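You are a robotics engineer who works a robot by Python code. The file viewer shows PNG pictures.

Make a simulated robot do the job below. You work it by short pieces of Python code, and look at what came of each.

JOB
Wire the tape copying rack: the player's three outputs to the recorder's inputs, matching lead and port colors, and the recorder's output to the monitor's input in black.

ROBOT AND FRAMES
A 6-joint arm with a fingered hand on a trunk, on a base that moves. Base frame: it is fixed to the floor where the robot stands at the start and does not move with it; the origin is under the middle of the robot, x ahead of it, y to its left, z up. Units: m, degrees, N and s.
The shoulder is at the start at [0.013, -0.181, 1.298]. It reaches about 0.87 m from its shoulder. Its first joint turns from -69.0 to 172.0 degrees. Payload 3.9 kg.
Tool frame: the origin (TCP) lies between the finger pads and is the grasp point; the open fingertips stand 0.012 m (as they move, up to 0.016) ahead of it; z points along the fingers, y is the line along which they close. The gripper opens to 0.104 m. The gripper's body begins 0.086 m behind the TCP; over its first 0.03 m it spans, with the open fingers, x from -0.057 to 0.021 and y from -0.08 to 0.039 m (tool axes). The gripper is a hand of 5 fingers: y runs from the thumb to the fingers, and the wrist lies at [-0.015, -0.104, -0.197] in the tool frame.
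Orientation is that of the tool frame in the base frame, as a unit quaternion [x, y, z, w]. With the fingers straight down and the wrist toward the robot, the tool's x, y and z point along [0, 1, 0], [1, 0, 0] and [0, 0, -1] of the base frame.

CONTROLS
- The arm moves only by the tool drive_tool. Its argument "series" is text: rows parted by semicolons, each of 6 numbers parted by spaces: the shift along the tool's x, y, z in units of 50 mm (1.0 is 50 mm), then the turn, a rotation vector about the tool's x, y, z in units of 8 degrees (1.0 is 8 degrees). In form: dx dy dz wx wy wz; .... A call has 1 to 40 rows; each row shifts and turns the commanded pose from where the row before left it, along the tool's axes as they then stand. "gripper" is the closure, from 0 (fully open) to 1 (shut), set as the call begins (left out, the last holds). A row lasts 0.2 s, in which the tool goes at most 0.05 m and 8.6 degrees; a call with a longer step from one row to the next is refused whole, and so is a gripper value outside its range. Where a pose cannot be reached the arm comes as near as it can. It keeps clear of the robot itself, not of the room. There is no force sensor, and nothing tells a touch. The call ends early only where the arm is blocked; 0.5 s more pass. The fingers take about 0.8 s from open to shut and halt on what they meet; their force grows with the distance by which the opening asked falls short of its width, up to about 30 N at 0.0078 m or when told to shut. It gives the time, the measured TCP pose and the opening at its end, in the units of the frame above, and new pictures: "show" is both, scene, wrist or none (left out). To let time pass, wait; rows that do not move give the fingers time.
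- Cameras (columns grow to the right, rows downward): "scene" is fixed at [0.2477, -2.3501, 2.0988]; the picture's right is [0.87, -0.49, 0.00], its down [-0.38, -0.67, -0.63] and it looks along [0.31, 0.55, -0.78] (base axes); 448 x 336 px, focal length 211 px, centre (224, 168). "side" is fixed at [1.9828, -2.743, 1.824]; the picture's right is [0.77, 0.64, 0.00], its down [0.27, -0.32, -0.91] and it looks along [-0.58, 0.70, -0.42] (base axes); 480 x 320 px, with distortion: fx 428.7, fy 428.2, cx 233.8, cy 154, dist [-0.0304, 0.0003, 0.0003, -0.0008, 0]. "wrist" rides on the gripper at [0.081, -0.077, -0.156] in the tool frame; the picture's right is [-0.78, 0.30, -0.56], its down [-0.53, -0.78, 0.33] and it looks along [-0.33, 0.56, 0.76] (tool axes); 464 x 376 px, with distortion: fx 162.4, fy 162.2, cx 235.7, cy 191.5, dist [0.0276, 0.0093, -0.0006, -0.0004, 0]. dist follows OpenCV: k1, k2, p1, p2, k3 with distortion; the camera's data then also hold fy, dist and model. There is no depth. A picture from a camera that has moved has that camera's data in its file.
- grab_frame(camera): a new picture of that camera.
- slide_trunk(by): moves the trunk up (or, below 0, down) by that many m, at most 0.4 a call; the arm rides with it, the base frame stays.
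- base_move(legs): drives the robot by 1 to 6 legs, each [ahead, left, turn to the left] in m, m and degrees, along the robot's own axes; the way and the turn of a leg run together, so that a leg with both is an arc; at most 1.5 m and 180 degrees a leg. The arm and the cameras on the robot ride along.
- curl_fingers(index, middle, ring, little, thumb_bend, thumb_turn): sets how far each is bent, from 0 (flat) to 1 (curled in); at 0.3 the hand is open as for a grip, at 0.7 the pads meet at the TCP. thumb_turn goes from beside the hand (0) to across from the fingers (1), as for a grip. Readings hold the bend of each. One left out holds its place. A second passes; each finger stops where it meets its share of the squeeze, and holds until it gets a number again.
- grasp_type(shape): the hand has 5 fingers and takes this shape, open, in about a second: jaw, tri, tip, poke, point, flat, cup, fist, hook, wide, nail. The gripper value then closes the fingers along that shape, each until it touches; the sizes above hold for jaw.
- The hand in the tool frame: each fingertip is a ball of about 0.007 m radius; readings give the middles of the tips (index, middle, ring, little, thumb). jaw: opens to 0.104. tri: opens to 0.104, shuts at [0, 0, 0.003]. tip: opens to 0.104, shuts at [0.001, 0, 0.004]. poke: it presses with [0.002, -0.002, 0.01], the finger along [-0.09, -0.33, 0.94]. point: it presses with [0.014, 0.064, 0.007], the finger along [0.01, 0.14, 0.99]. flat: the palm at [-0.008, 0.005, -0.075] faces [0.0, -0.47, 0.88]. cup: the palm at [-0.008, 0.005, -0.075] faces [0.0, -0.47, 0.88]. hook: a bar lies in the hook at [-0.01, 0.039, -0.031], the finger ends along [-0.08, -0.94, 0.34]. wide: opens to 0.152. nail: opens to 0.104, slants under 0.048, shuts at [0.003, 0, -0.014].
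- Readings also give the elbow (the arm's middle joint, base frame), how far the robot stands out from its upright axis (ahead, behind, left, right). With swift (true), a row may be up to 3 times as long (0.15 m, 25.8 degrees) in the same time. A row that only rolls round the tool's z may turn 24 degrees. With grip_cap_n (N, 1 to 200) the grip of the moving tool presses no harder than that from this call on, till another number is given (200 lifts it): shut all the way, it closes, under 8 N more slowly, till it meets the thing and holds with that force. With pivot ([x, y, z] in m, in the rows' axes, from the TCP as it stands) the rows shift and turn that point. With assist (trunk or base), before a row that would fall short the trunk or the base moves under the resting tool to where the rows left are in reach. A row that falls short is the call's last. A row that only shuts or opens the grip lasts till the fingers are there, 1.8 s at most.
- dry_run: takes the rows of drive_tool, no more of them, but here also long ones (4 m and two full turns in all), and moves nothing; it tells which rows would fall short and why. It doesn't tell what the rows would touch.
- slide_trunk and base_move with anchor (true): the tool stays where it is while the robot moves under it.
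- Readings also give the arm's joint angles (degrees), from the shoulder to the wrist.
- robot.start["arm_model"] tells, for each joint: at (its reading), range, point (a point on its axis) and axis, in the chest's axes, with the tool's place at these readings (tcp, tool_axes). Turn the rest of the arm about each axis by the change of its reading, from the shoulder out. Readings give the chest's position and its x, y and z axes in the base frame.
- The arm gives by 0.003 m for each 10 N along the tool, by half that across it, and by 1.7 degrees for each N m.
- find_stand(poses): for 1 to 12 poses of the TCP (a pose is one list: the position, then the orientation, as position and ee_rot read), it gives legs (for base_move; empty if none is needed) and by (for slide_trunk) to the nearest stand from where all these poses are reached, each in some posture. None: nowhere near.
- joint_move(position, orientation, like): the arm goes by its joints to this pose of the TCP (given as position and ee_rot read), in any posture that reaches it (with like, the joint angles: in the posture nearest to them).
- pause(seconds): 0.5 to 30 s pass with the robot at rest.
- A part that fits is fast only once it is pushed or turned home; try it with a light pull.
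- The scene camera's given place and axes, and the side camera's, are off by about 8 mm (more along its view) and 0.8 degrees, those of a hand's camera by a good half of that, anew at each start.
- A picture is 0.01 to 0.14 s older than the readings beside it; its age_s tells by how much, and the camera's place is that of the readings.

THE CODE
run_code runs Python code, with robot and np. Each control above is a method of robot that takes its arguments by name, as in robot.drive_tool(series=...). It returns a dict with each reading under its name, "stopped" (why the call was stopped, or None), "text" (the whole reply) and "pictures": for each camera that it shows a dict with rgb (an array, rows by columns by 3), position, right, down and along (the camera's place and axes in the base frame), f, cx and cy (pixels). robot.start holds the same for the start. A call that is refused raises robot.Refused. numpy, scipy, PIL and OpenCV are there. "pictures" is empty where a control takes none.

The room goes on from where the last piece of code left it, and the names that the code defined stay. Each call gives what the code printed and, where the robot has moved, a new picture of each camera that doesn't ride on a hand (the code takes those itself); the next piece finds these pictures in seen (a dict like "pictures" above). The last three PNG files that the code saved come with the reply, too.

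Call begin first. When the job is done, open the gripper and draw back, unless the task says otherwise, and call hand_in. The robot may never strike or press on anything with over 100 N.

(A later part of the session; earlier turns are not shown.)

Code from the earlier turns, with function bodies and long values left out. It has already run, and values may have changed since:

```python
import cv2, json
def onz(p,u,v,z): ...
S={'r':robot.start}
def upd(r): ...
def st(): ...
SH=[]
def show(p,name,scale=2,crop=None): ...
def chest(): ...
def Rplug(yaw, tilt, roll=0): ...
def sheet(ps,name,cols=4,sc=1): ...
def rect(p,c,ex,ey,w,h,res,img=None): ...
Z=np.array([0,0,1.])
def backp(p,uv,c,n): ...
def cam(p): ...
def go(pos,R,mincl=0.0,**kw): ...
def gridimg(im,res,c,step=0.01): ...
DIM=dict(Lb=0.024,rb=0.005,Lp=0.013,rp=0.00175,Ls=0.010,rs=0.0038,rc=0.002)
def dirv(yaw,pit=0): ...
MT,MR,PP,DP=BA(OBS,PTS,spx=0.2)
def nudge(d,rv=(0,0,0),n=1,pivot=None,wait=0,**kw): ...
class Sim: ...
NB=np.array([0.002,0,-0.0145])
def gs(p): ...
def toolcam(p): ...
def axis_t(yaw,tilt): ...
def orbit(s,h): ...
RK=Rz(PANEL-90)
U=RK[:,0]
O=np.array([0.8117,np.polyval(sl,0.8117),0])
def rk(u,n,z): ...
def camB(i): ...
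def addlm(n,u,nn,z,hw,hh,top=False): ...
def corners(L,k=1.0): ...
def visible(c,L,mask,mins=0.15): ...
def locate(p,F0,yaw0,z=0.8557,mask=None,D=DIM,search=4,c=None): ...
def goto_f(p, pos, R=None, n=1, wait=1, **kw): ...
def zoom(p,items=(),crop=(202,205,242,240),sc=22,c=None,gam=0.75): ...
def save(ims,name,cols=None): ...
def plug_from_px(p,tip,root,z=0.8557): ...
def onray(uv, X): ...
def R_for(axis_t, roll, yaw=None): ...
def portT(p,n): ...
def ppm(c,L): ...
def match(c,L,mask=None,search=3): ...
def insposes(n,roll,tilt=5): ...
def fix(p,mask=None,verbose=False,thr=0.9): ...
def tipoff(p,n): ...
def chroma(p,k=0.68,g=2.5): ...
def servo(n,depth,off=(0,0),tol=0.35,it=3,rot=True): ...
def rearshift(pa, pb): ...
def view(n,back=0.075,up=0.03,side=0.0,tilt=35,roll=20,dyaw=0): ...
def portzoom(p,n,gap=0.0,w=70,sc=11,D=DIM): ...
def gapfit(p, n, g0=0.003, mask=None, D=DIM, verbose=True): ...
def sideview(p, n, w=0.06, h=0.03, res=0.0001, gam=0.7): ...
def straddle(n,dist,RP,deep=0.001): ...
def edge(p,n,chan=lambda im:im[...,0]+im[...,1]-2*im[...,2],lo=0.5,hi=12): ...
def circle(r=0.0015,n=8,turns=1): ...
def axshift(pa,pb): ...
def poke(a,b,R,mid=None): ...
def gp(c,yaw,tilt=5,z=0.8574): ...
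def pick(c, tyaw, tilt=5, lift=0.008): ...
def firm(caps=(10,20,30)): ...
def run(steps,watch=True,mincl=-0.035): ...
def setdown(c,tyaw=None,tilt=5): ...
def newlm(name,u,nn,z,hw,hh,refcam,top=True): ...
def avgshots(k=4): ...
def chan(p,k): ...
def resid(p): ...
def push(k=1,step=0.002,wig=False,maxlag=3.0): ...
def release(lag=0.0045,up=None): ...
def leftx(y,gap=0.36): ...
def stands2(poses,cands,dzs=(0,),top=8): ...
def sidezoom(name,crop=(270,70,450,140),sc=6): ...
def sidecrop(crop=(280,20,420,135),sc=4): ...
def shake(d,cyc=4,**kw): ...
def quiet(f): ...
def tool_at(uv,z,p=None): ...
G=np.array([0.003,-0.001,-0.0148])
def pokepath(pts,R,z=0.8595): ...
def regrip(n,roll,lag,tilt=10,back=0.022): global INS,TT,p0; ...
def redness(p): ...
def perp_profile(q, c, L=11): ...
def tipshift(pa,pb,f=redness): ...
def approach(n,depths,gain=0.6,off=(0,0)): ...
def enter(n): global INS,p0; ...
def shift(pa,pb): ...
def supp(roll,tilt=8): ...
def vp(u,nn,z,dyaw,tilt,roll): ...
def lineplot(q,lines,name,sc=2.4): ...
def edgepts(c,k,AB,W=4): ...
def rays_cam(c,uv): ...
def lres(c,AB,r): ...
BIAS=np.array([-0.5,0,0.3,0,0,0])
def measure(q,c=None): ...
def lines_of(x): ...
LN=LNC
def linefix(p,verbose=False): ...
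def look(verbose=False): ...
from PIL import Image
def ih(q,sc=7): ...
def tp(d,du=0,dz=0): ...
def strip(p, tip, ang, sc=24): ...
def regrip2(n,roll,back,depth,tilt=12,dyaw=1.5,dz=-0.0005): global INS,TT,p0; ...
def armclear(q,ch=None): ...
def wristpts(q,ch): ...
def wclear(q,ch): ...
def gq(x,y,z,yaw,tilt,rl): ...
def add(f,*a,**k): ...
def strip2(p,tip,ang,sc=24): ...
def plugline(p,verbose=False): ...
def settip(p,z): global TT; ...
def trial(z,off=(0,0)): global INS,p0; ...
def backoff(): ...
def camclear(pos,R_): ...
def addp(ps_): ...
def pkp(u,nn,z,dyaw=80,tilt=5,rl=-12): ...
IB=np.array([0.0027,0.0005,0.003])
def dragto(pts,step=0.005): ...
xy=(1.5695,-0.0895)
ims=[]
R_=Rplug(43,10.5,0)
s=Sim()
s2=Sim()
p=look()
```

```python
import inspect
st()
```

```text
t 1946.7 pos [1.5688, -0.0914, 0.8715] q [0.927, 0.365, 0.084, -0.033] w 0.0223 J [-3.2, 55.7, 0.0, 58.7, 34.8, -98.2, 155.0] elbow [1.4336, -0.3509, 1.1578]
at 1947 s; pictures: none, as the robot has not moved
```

```python
F=np.array([1.582,-0.0818])
print(SH[-1]['id'],'ftcp' in SH[-1])
p1,p2,p3=pick(F-dirv(np.radians(40.5))[:2]*0.0165,43.5,tilt=10.5)
p4=firm((10,))
st()
```

```text
901 True
fix: only []
hover err [-0.3  1.5 -2.2]
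('gap 22.6', [0.0044, 0.0098, -0.0143], [0.0039, -0.0127, -0.0163])
('gap 22.4', [0.004, 0.0089, -0.0129], [0.0028, -0.0134, -0.015])
10 ('gap 22.0', [0.0044, 0.0085, -0.0145], [0.0028, -0.0134, -0.015])
t 1952.1 pos [1.5693, -0.092, 0.8524] q [0.925, 0.369, 0.085, -0.034] w 0.0062 J [-0.7, 52.9, 0.0, 54.3, 31.0, -95.6, 153.0] elbow [1.423, -0.3505, 1.1418]
at 1952 s; pictures: scene, side
```

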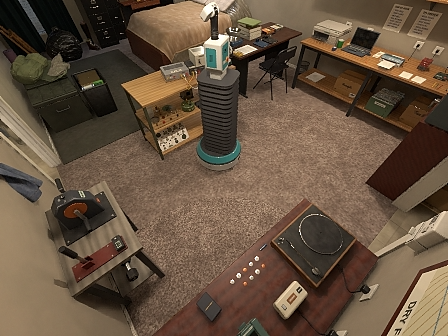

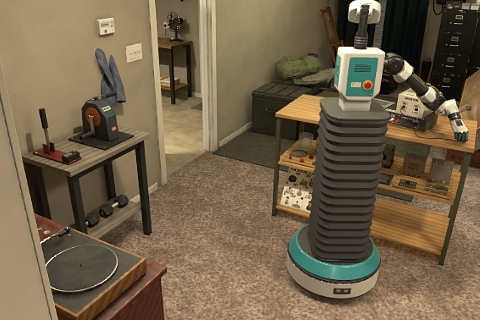

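```python
sheet([p1,p2,p3,p4],'a',cols=2,sc=1.5)
save([zoom(p,[],(195,190,275,250),9) for p in (p2,p4)],'b')
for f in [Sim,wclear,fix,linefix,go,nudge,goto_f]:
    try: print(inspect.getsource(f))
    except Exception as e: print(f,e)
print(G,NB,IB,DIM)
```

```text
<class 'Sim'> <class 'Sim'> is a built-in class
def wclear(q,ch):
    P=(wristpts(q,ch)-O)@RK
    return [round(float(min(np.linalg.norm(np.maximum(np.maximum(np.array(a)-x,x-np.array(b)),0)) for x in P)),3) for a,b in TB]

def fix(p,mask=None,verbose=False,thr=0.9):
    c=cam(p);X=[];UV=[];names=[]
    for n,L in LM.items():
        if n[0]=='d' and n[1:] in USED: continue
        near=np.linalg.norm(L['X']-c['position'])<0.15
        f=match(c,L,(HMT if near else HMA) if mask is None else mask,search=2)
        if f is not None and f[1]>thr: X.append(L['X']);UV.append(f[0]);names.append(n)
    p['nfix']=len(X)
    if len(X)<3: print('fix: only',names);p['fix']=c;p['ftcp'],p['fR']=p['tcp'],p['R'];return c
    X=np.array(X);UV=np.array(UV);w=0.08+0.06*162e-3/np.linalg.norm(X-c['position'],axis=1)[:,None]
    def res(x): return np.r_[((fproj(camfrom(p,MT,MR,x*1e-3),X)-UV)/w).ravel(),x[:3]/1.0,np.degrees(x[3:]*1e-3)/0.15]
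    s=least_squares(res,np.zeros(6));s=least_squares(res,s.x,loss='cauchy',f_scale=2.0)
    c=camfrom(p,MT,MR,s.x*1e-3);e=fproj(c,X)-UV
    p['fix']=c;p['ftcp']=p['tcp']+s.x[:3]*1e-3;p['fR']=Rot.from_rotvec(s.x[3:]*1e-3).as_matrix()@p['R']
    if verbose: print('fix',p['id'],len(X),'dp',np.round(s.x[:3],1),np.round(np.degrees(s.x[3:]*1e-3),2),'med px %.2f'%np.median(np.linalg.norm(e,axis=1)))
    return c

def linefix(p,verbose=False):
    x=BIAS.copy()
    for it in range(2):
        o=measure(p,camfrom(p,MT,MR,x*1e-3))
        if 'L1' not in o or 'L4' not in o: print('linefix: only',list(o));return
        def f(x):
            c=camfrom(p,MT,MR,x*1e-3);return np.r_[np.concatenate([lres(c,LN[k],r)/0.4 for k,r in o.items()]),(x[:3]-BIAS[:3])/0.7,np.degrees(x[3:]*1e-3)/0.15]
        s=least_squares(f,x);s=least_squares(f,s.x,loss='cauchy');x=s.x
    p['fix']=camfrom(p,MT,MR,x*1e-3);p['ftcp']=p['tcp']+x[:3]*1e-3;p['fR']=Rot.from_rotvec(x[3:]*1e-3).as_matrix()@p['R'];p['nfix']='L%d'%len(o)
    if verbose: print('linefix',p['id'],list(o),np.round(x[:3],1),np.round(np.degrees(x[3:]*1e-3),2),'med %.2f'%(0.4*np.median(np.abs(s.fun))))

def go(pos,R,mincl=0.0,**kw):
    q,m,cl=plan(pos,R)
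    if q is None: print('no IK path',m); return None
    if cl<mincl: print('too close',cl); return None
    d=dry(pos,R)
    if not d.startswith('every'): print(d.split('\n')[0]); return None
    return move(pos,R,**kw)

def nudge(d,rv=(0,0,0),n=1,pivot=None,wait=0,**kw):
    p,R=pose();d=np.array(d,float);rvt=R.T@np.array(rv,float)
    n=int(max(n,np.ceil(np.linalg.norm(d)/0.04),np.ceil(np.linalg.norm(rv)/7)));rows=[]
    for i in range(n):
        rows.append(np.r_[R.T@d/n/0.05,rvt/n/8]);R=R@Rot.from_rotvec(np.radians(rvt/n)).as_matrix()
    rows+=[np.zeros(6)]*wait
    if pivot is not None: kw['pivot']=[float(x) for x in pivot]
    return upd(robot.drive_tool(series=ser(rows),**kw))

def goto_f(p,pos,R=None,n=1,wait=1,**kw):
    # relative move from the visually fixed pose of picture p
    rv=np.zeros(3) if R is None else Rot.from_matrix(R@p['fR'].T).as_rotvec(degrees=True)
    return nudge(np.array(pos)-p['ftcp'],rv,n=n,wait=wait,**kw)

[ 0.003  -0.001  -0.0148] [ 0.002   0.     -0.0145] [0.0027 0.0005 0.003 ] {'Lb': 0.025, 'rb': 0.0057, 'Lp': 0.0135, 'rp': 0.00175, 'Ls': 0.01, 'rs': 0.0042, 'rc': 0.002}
at 1952 s; pictures: a.png, b.png
```

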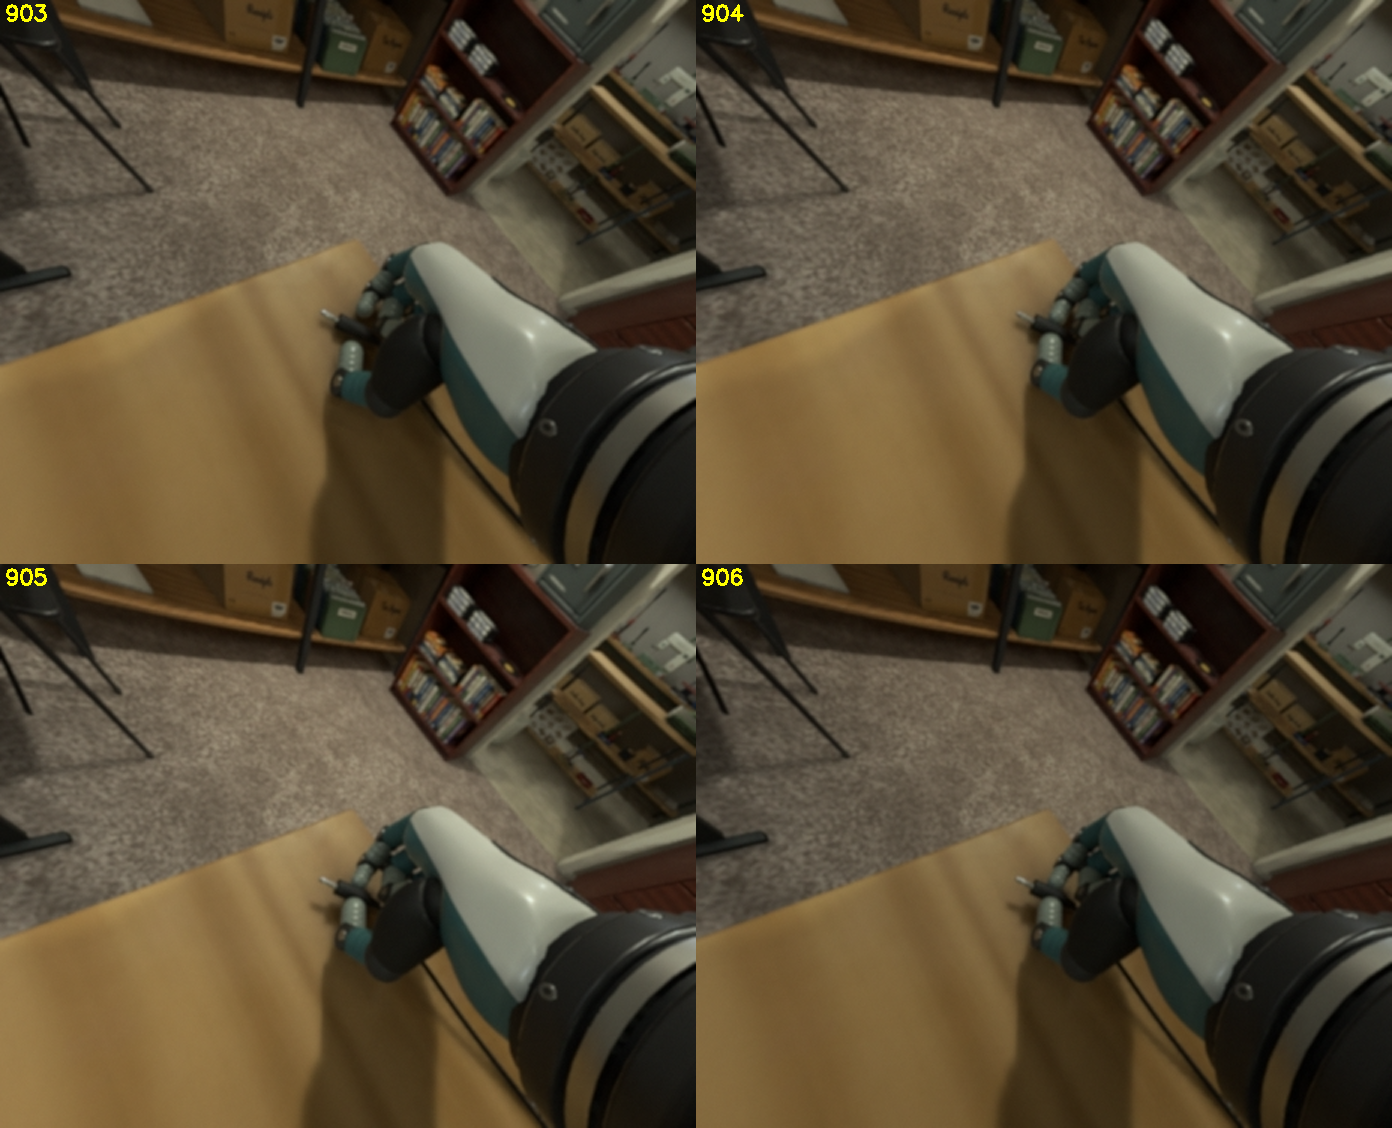

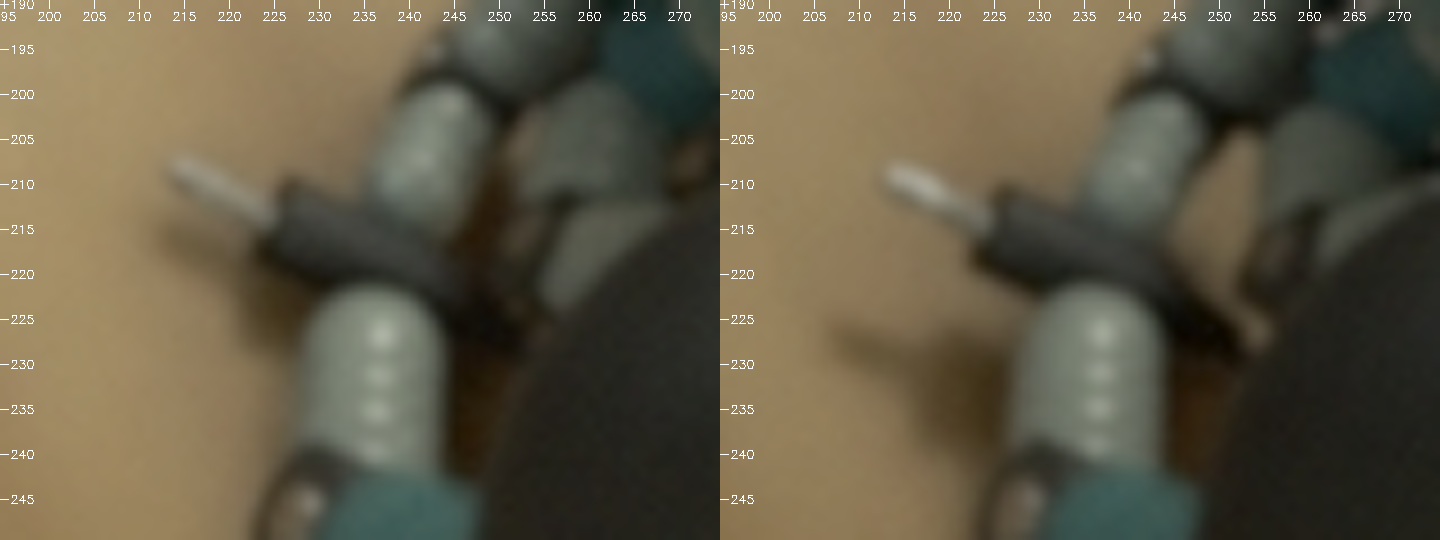

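```python
for p,uv,sh in [(p2,(213.2,207.7),(212.3,214.6)),(p4,(212.8,208.7),(206.8,225.8))]:
    c=cam(p)
    for z in (-0.006,-0.0075,-0.009):
        T=tool_at(uv,z,p);W=p['tcp']+p['R']@T
        Sx=backp(c,np.array([sh],float),np.array([0,0,0.85]),Z)[0]
        d=W-Sx;print(p['id'],z,np.round(T*1e3,1),np.round(W,4),np.round(Sx,4),np.round(d*1e3,1),np.round(d/np.linalg.norm(d),2))
print([k for k in dir(Sim) if not k.startswith('__')])
save([zoom(p,[],(195,195,245,245),14) for p in (p1,p2,p3,p4)],'b',2)
```

```text
904 -0.006 [32.  -0.5 -6. ] [ 1.5901 -0.0695  0.855 ] [ 1.5843 -0.0676  0.85  ] [ 5.8 -1.9  5. ] [ 0.73 -0.24  0.64]
904 -0.0075 [32.5 -1.3 -7.5] [ 1.5897 -0.0688  0.8566] [ 1.5843 -0.0676  0.85  ] [ 5.4 -1.2  6.6] [ 0.63 -0.14  0.77]
904 -0.009 [33.  -2.1 -9. ] [ 1.5894 -0.0681  0.8582] [ 1.5843 -0.0676  0.85  ] [ 5.  -0.5  8.2] [ 0.52 -0.05  0.85]
906 -0.006 [32.  -1.8 -6. ] [ 1.5901 -0.0698  0.8641] [ 1.5773 -0.0617  0.85  ] [12.8 -8.1 14.1] [ 0.62 -0.39  0.68]
906 -0.0075 [32.5 -2.6 -7.5] [ 1.5897 -0.0691  0.8657] [ 1.5773 -0.0617  0.85  ] [12.4 -7.4 15.7] [ 0.58 -0.35  0.74]
906 -0.009 [33.  -3.3 -9. ] [ 1.5893 -0.0684  0.8673] [ 1.5773 -0.0617  0.85  ] [12.  -6.7 17.3] [ 0.55 -0.3   0.78]
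['arm', 'base', 'ch', 'rep']
at 1952 s; pictures: b.png
```

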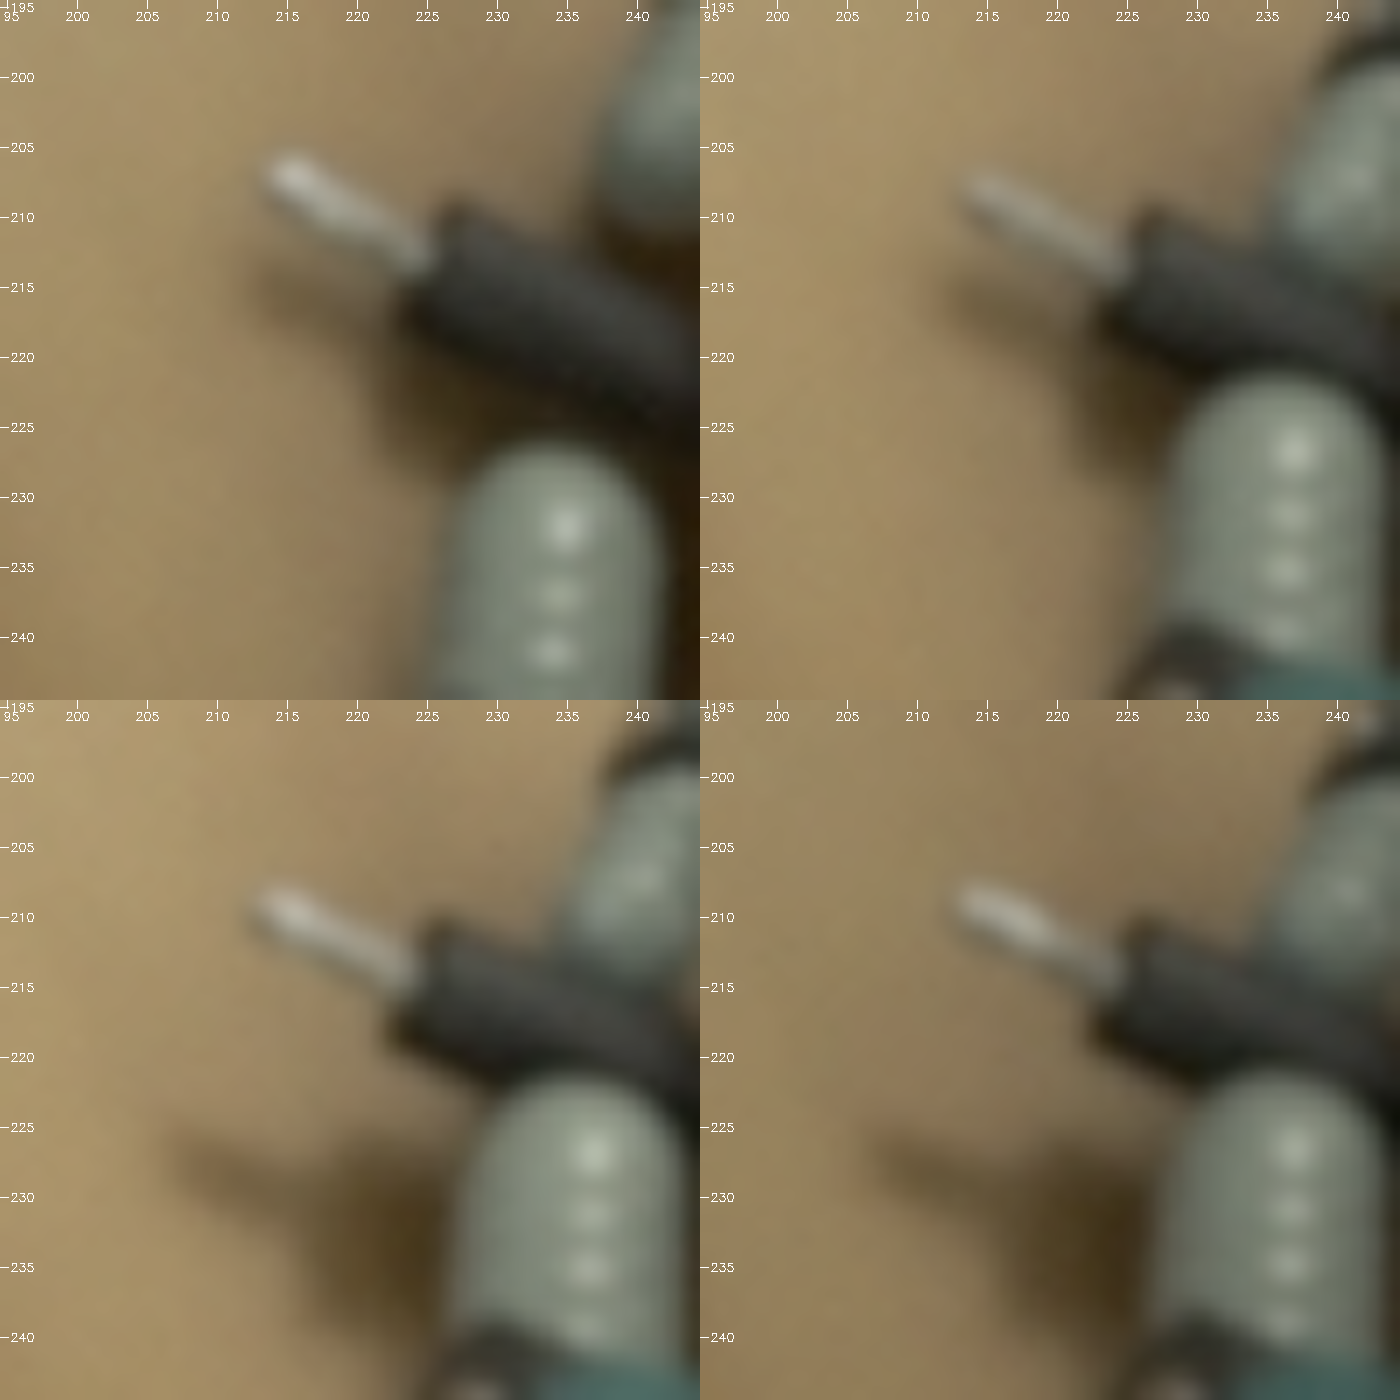

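```python
pK=p4
REF=np.array([212.8,208.7]);ANG=25
uv,ang=plugline(pK,True);print(uv,ang)
TT=tool_at((212.8,208.7),-0.0072,pK);print(TT)
s=Sim()
def W(): print('    wclear',wclear(s.q,s.ch()))
s.arm(*gq(1.572,-0.082,0.885,48,10,3));W()
s.base(1.16,-0.665,125,True);W()
s.arm(*gq(1.565,-0.07,0.895,60,10,12));W()
s.base(1.205,-0.68,117,True);W()
s.arm(*gq(1.555,-0.075,0.905,68,9,18));W()
s.base(1.22,-0.70,110,True);W()
s.arm(*gq(1.53,-0.10,0.94,80,10,32));W()
s.base(1.16,-0.76,104,True);W()
s.arm(*gq(1.47,-0.18,0.97,86,12,42));W()
s.base(1.11,-0.85,104);W()
s.base(1.03,-0.89,104);W()
s.base(0.97,-0.90,104);W()
s.arm(*vp(0.477,-0.235,0.935,0,10,52));W()
s.base(0.97,-0.84,104);s.base(0.97,-0.785,104);W()
print((s.p-O)@RK)
```

```text
line 906 front 0.83 (w 10.4) rear 0.80 (w 5.8) tip 0.84
[212.4434 209.4647] 24.93689894675255
[ 0.0324 -0.0024 -0.0072]
arm m 21 cl -0.026 [ -5  56  58  36 -92 151] tcp [ 1.572 -0.082  0.87 ] base [  1.101  -0.661 128.7  ] gap 0.425 ahead/right [0.16 0.73]
    wclear [0.063, 0.041]
anch m 13 cl -0.01 [   8   46   61   21 -102  150] tcp [ 1.572 -0.082  0.87 ] base [  1.16   -0.665 125.   ] gap 0.439 ahead/right [0.24 0.67]
    wclear [0.062, 0.041]
arm m 14 cl -0.009 [ -6  55  75  36 -91 149] tcp [ 1.563 -0.069  0.88 ] base [  1.16   -0.665 125.   ] gap 0.439 ahead/right [0.26 0.67]
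    wclear [0.093, 0.059]
anch m 17 cl 0.0 [ 20  35  63   8 -98 135] tcp [ 1.563 -0.069  0.88 ] base [  1.205  -0.68  117.   ] gap 0.461 ahead/right [0.38 0.6 ]
    wclear [0.09, 0.058]
arm m 17 cl 0.001 [ 13  40  74  19 -97 132] tcp [ 1.551 -0.074  0.89 ] base [  1.205  -0.68  117.   ] gap 0.461 ahead/right [0.38 0.58]
    wclear [0.114, 0.075]
anch m 18 cl 0.01 [ 30  26  58   2 -94 122] tcp [ 1.551 -0.074  0.89 ] base [  1.22  -0.7  110.  ] gap 0.483 ahead/right [0.47 0.53]
    wclear [0.112, 0.078]
arm m 18 cl 0.013 [ 17  36  83  27 -96 120] tcp [ 1.523 -0.099  0.927] base [  1.22  -0.7  110.  ] gap 0.483 ahead/right [0.46 0.49]
    wclear [0.18, 0.123]
anch m 19 cl 0.047 [ 45  27  43  13 -84 100] tcp [ 1.523 -0.099  0.927] base [  1.16  -0.76 104.  ] gap 0.533 ahead/right [0.55 0.51]
    wclear [0.175, 0.124]
arm m 18 cl 0.049 [ 19  36  88  37 -97 115] tcp [ 1.461 -0.179  0.958] base [  1.16  -0.76 104.  ] gap 0.533 ahead/right [0.49 0.43]
    wclear [0.245, 0.175]
base m 18 cl 0.08 [ 19  36  88  37 -97 115] tcp [ 1.411 -0.269  0.958] base [  1.11  -0.85 104.  ] gap 0.613 ahead/right [0.49 0.43]
    wclear [0.295, 0.238]
base m 18 cl 0.113 [ 19  36  88  37 -97 115] tcp [ 1.331 -0.309  0.958] base [  1.03  -0.89 104.  ] gap 0.639 ahead/right [0.49 0.43]
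    wclear [0.309, 0.256]
base m 18 cl 0.129 [ 19  36  88  37 -97 115] tcp [ 1.271 -0.319  0.958] base [  0.97  -0.9  104.  ] gap 0.639 ahead/right [0.49 0.43]
    wclear [0.309, 0.252]
arm m 19 cl 0.109 [ 18  37  81  49 -90 110] tcp [ 1.262 -0.321  0.925] base [  0.97  -0.9  104.  ] gap 0.639 ahead/right [0.49 0.42]
    wclear [0.28, 0.245]
base m 25 cl 0.065 [ 18  37  81  49 -90 110] tcp [ 1.262 -0.261  0.925] base [  0.97  -0.84 104.  ] gap 0.58 ahead/right [0.49 0.42]
base m 25 cl 0.042 [ 18  37  81  49 -90 110] tcp [ 1.262 -0.206  0.925] base [  0.97   -0.785 104.   ] gap 0.526 ahead/right [0.49 0.42]
    wclear [0.191, 0.137]
[ 0.4586 -0.1206  0.9249]
at 1952 s; pictures: none, as the robot has not moved
```

```python
steps=s.steps
ps=run(steps[:7])
for p in ps: print(p['id'],gs(p),plugline(p))
sheet(ps[::2],'a',cols=2,sc=1.5)
save([zoom(p,[],(200,195,265,245),7) for p in ps],'b',4)
```

```text
arm 1953.1 [1.572, -0.0827, 0.8702] [1.101, -0.6612, 128.7] gap 21.9 [ -8  58   0  62  39 -93 153]
base 1955.1 [1.5717, -0.0821, 0.872] [1.1585, -0.6579, 125.1] gap 21.2 [   5   48    0   64   24 -103  152]
arm 1956.9 [1.5627, -0.0692, 0.879] [1.1585, -0.6579, 125.1] gap 21.2 [ -9  58   0  78  38 -91 152]
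base 1959.1 [1.562, -0.0688, 0.88] [1.2008, -0.6827, 116.9] gap 21.2 [ 22  35   0  62   7 -98 134]
arm 1960.2 [1.5521, -0.0735, 0.8897] [1.2009, -0.6827, 116.9] gap 19.9 [ 14  40   0  74  18 -97 132]
base 1962.0 [1.5502, -0.0738, 0.8896] [1.2223, -0.701, 110.1] gap 21.9 [ 30  26   0  59   2 -94 122]
arm 1963.2 [1.5229, -0.1001, 0.9268] [1.2222, -0.7009, 110.1] gap 21.9 [ 17  36   0  84  27 -97 121]
907 ('gap 22.0', [0.0044, 0.0085, -0.0145], [0.0028, -0.0134, -0.015]) (array([212.5253, 209.2891]), np.float64(24.999999999999517))
908 ('gap 21.5', [0.0044, 0.0085, -0.0145], [0.0016, -0.0127, -0.0165]) (array([212.4883, 209.3684]), np.float64(24.873798046576805))
909 ('gap 21.5', [0.0044, 0.0085, -0.0145], [0.0016, -0.0127, -0.0165]) (array([212.4408, 209.4703]), np.float64(24.74759731771037))
910 ('gap 21.5', [0.0044, 0.0085, -0.0145], [0.0016, -0.0127, -0.0165]) (array([212.4039, 209.5495]), np.float64(24.62139903788519))
911 ('gap 20.1', [0.0044, 0.0085, -0.0145], [0.0018, -0.0114, -0.0161]) (array([212.5623, 209.2098]), np.float64(25.126201953422232))
912 ('gap 22.0', [0.0044, 0.0085, -0.0145], [0.0028, -0.0134, -0.0155]) (array([212.9421, 208.3952]), np.float64(27.64835760049069))
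913 ('gap 22.0', [0.0044, 0.0085, -0.0145], [0.0028, -0.0134, -0.0155]) (array([213.1217, 208.0102]), np.float64(28.15187073229993))
at 1963 s; pictures: scene, side, a.png, b.png
```

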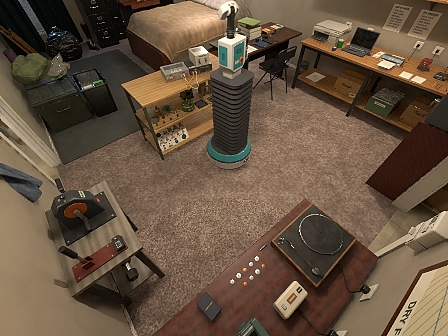

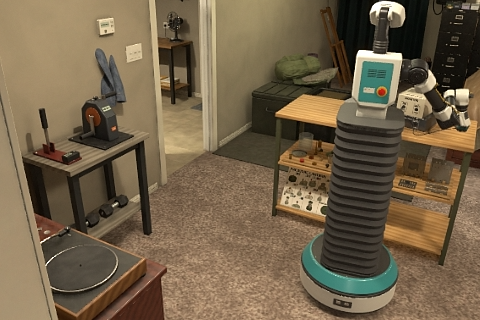

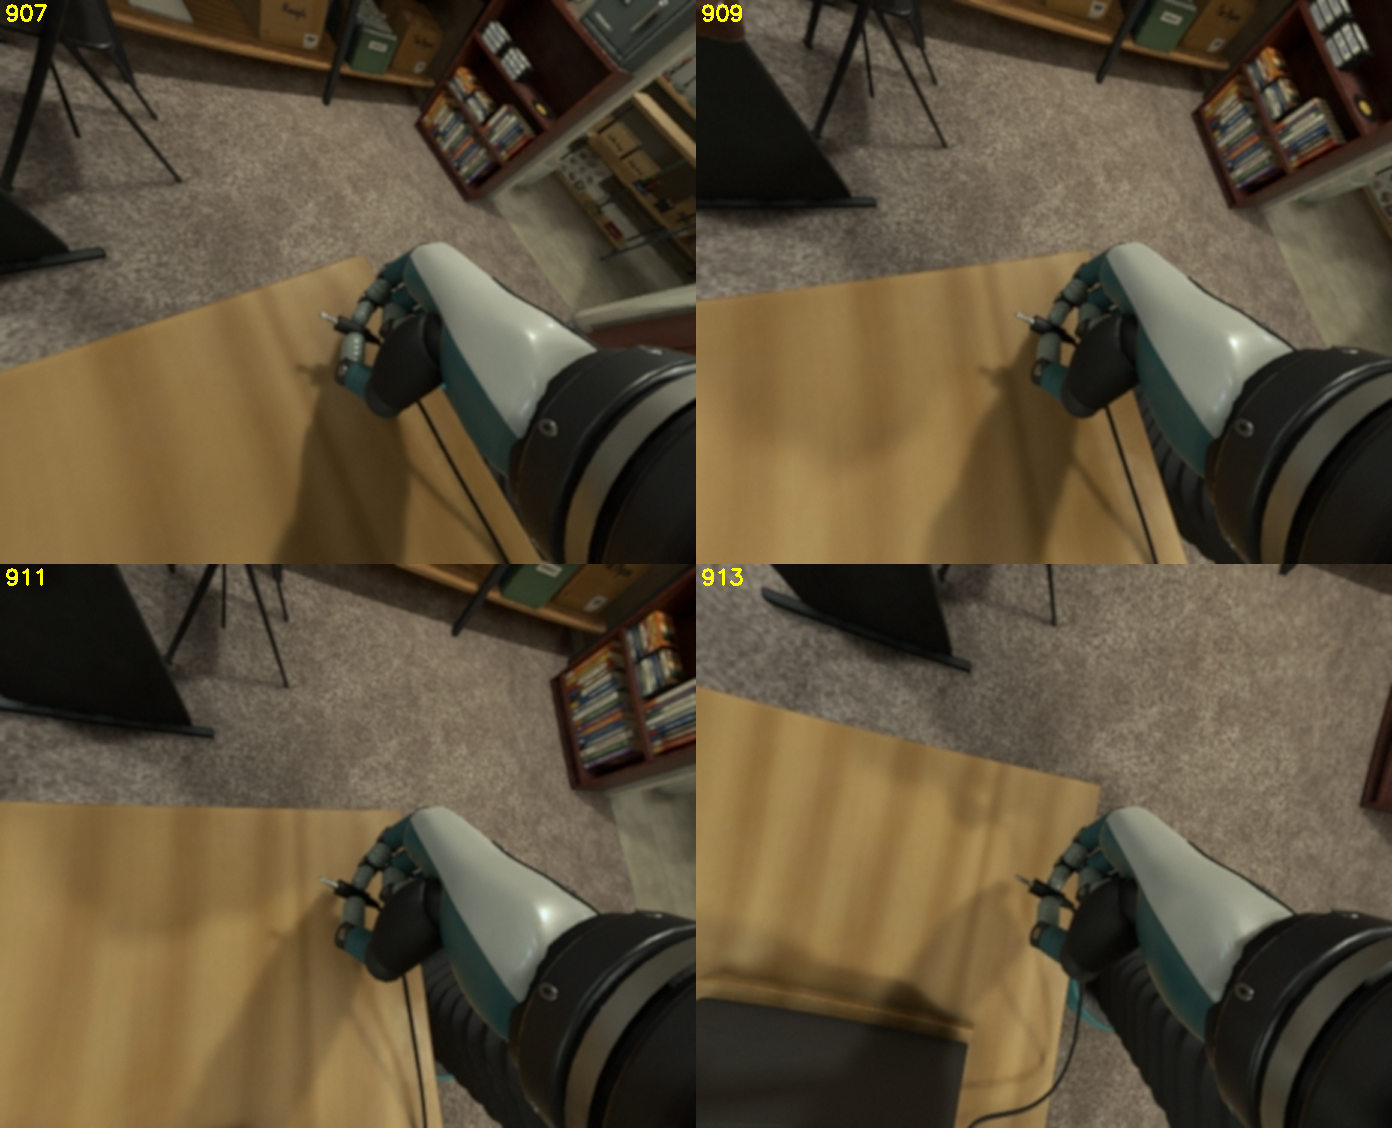

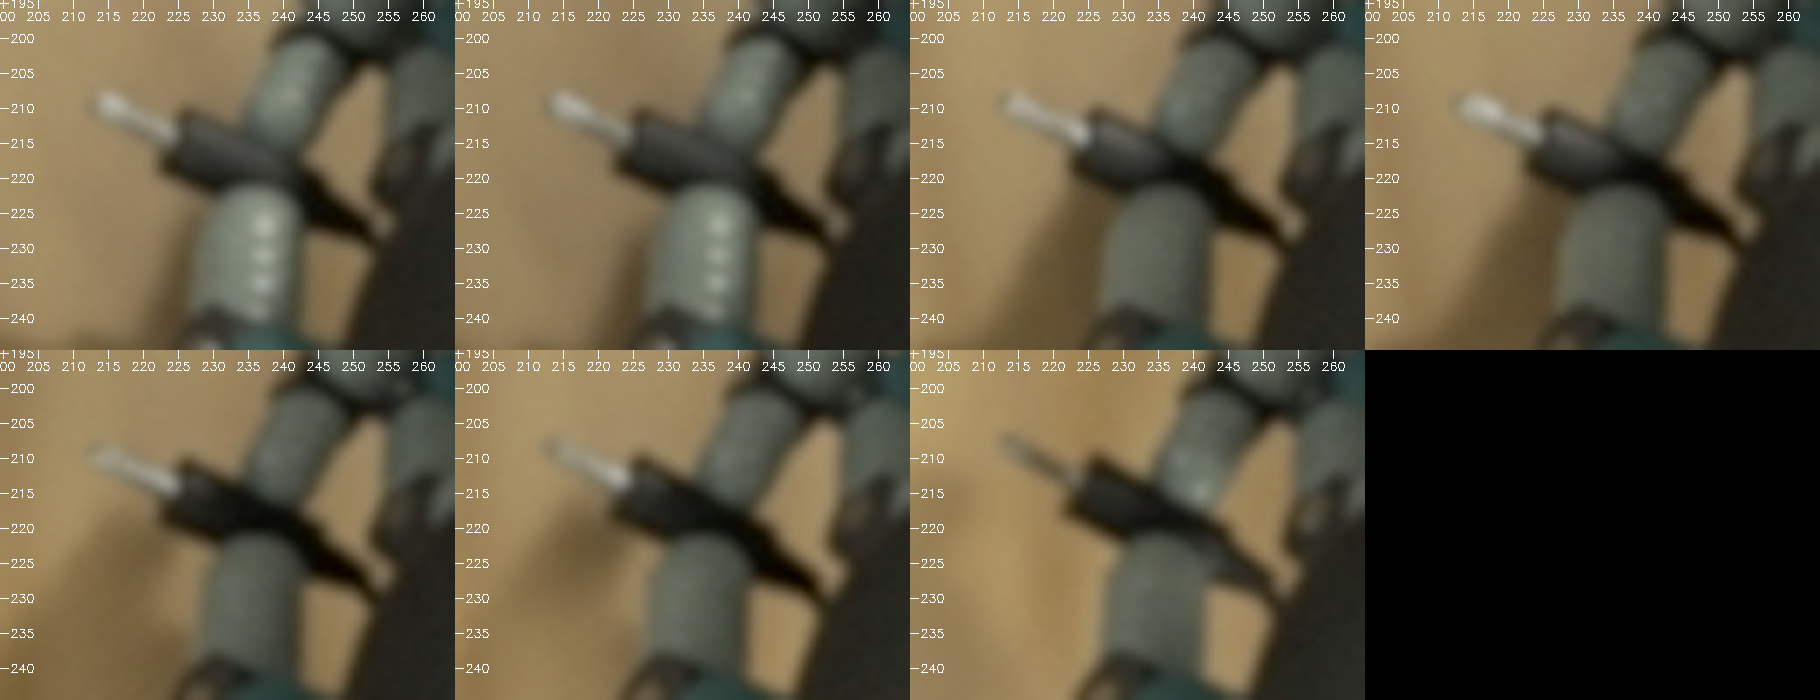

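```python
ps=run(steps[7:])
for p in ps: print(p['id'],gs(p),plugline(p))
sheet(ps[1::2],'a',cols=2,sc=1.5)
save([zoom(p,[],(200,195,265,245),7) for p in ps],'b',4)
```

```text
base 1965.9 [1.5238, -0.0986, 0.925] [1.1603, -0.7576, 104.2] gap 20.3 [ 45  28   0  44  13 -84 100]
off by 0.0030525114008004644 0.3397428024950176 time: 1967.7
position: [1.4595, -0.1812, 0.9601]
ee_rot: [0.706, 0.604, -0.17, -0.328]
gripper_width: 0.0051
shape: nail
bend: [0.75, 1.0, 1.0, 1.0, 0.5, 1.0]
fingertips: [[0.0044, 0.0085, -0.0145], [-0.0077, -0.0034, -0.059], [-0.0246, -0.0038, -0.0669], [-0.0366, -0.0056, -0.0703], [0.0035, -0.0118, -0.0153]]
joint angles: [18.9, 35.9, 0.0, 89.6, 36.7, -98.0, 115.8]
elbow: [1.4933, -0.5488, 1.10
arm 1967.7 [1.4595, -0.1812, 0.9601] [1.1603, -0.7575, 104.2] gap 20.3 [ 19  36   0  90  37 -98 116]
base 1969.4 [1.4078, -0.2742, 0.9609] [1.106, -0.8508, 104.0] gap 20.3 [ 19  36   0  90  37 -98 116]
base 1971.3 [1.3334, -0.3129, 0.96] [1.0312, -0.89, 103.7] gap 20.3 [ 19  36   0  89  37 -98 116]
base 1973.1 [1.2673, -0.322, 0.9594] [0.9667, -0.9045, 103.7] gap 20.3 [ 19  36   0  90  37 -98 116]
off by 0.0031403986494334536 0.1326244486890223 time: 1974.3
position: [1.2641, -0.3191, 0.9259]
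ee_rot: [0.679, 0.586, -0.241, -0.372]
gripper_width: 0.0051
shape: nail
bend: [0.75, 1.0, 1.0, 1.0, 0.5, 1.0]
fingertips: [[0.0044, 0.0085, -0.0145], [-0.0077, -0.0034, -0.059], [-0.0246, -0.0038, -0.0669], [-0.0366, -0.0056, -0.0703], [0.0035, -0.0118, -0.0153]]
joint angles: [18.6, 37.5, 0.0, 81.1, 48.2, -90.1, 110.5]
elbow: [1.312, -0.686, 1.102
arm 1974.3 [1.2641, -0.3191, 0.9259] [0.967, -0.9044, 103.7] gap 20.3 [ 19  38   0  81  48 -90 110]
base 1975.9 [1.2619, -0.252, 0.9246] [0.972, -0.8385, 104.3] gap 20.3 [ 19  38   0  81  48 -90 110]
base 1977.6 [1.2626, -0.2026, 0.9254] [0.9686, -0.7825, 104.6] gap 20.3 [ 18  38   0  81  48 -90 111]
914 ('gap 20.3', [0.0044, 0.0085, -0.0145], [0.0035, -0.0118, -0.0153]) (array([212.9396, 208.4007]), np.float64(27.20744490535764))
915 ('gap 20.3', [0.0044, 0.0085, -0.0145], [0.0035, -0.0118, -0.0153]) (array([212.8525, 208.5873]), np.float64(26.51407336063486))
916 ('gap 20.3', [0.0044, 0.0085, -0.0145], [0.0035, -0.0118, -0.0153]) (array([212.8842, 208.5193]), np.float64(26.51407336063485))
917 ('gap 20.3', [0.0044, 0.0085, -0.0145], [0.0035, -0.0118, -0.0153]) (array([212.8262, 208.6439]), np.float64(26.387952176984566))
918 ('gap 20.3', [0.0044, 0.0085, -0.0145], [0.0035, -0.0118, -0.0153]) (array([212.8262, 208.6439]), np.float64(26.387952176984562))
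919 ('gap 20.3', [0.0044, 0.0085, -0.0145], [0.0035, -0.0118, -0.0153]) (array([212.2854, 209.8035]), np.float64(22.414611932824045))
920 ('gap 20.3', [0.0044, 0.0085, -0.0145], [0.0035, -0.0118, -0.0153]) (array([211.9899, 210.4374]), np.float64(20.905414639130264))
921 ('gap 20.3', [0.0044, 0.0085, -0.0145], [0.0035, -0.0118, -0.0153]) (array([211.9213, 210.5845]), np.float64(20.52892106726945))
at 1978 s; pictures: scene, side, a.png, b.png
```

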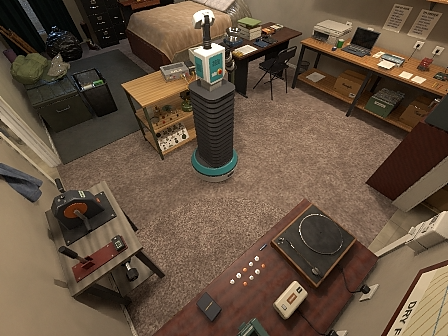

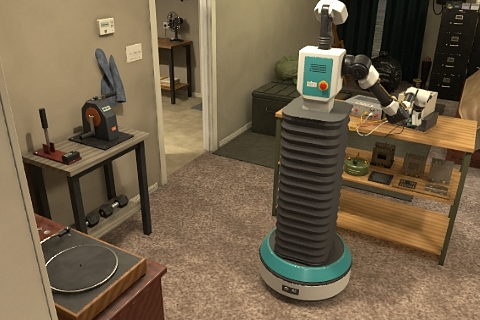

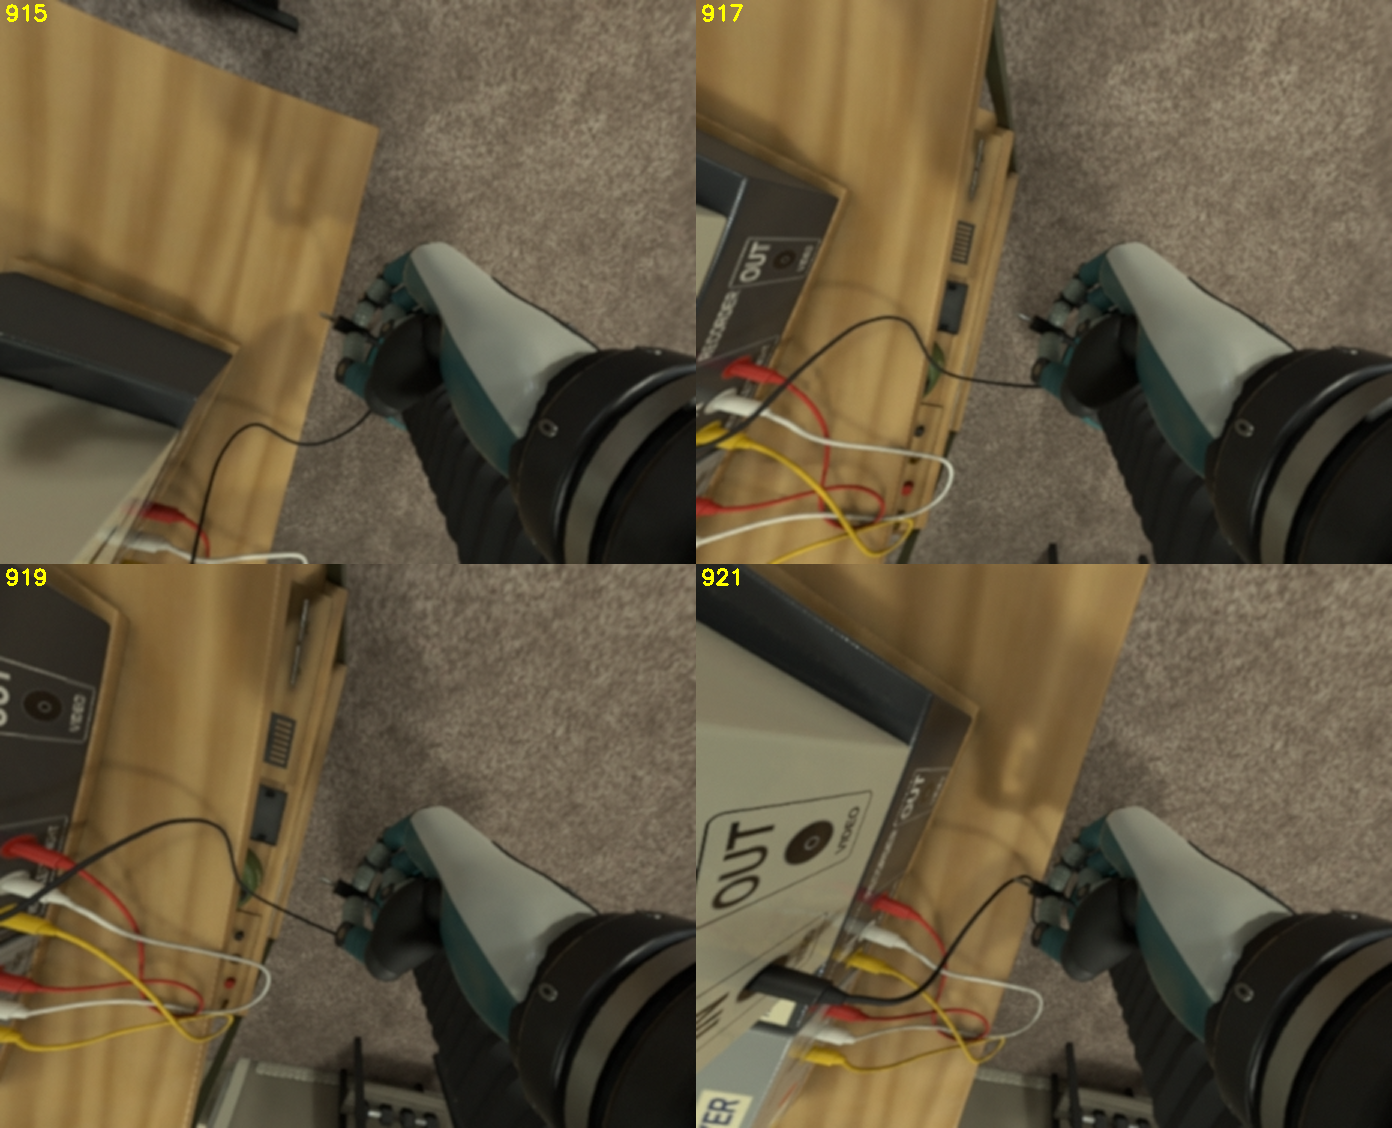

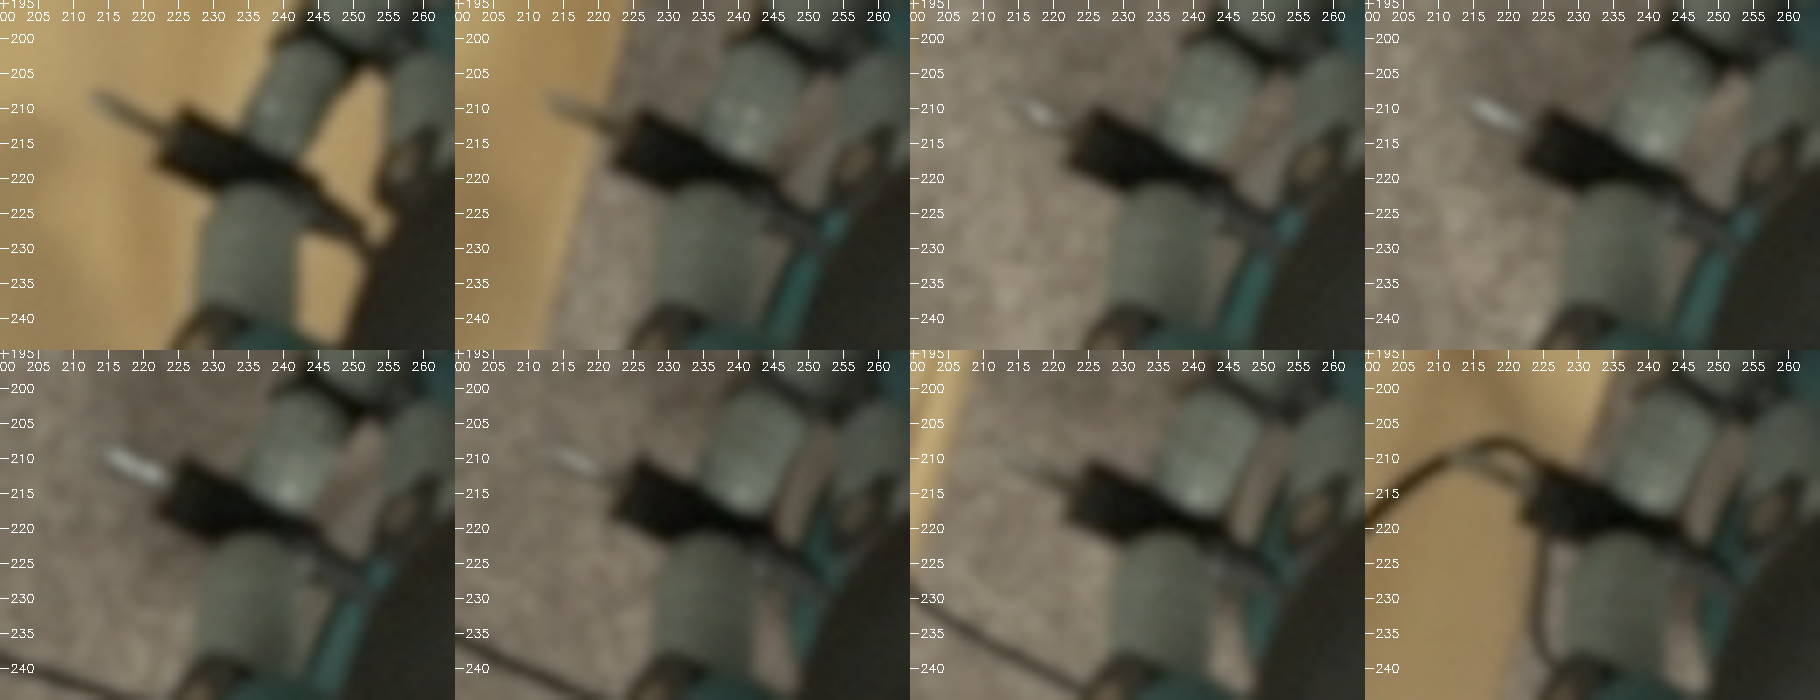

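```python
save([zoom(p,[],(120,140,280,290),5) for p in ps[4:8]],'a',2)
pl=ps
im=seen['side']['rgb'];Image.fromarray(im[70:150,350:460]).resize((1320,960),Image.BICUBIC).save('b.png')
```

```text
at 1978 s; pictures: a.png, b.png
```

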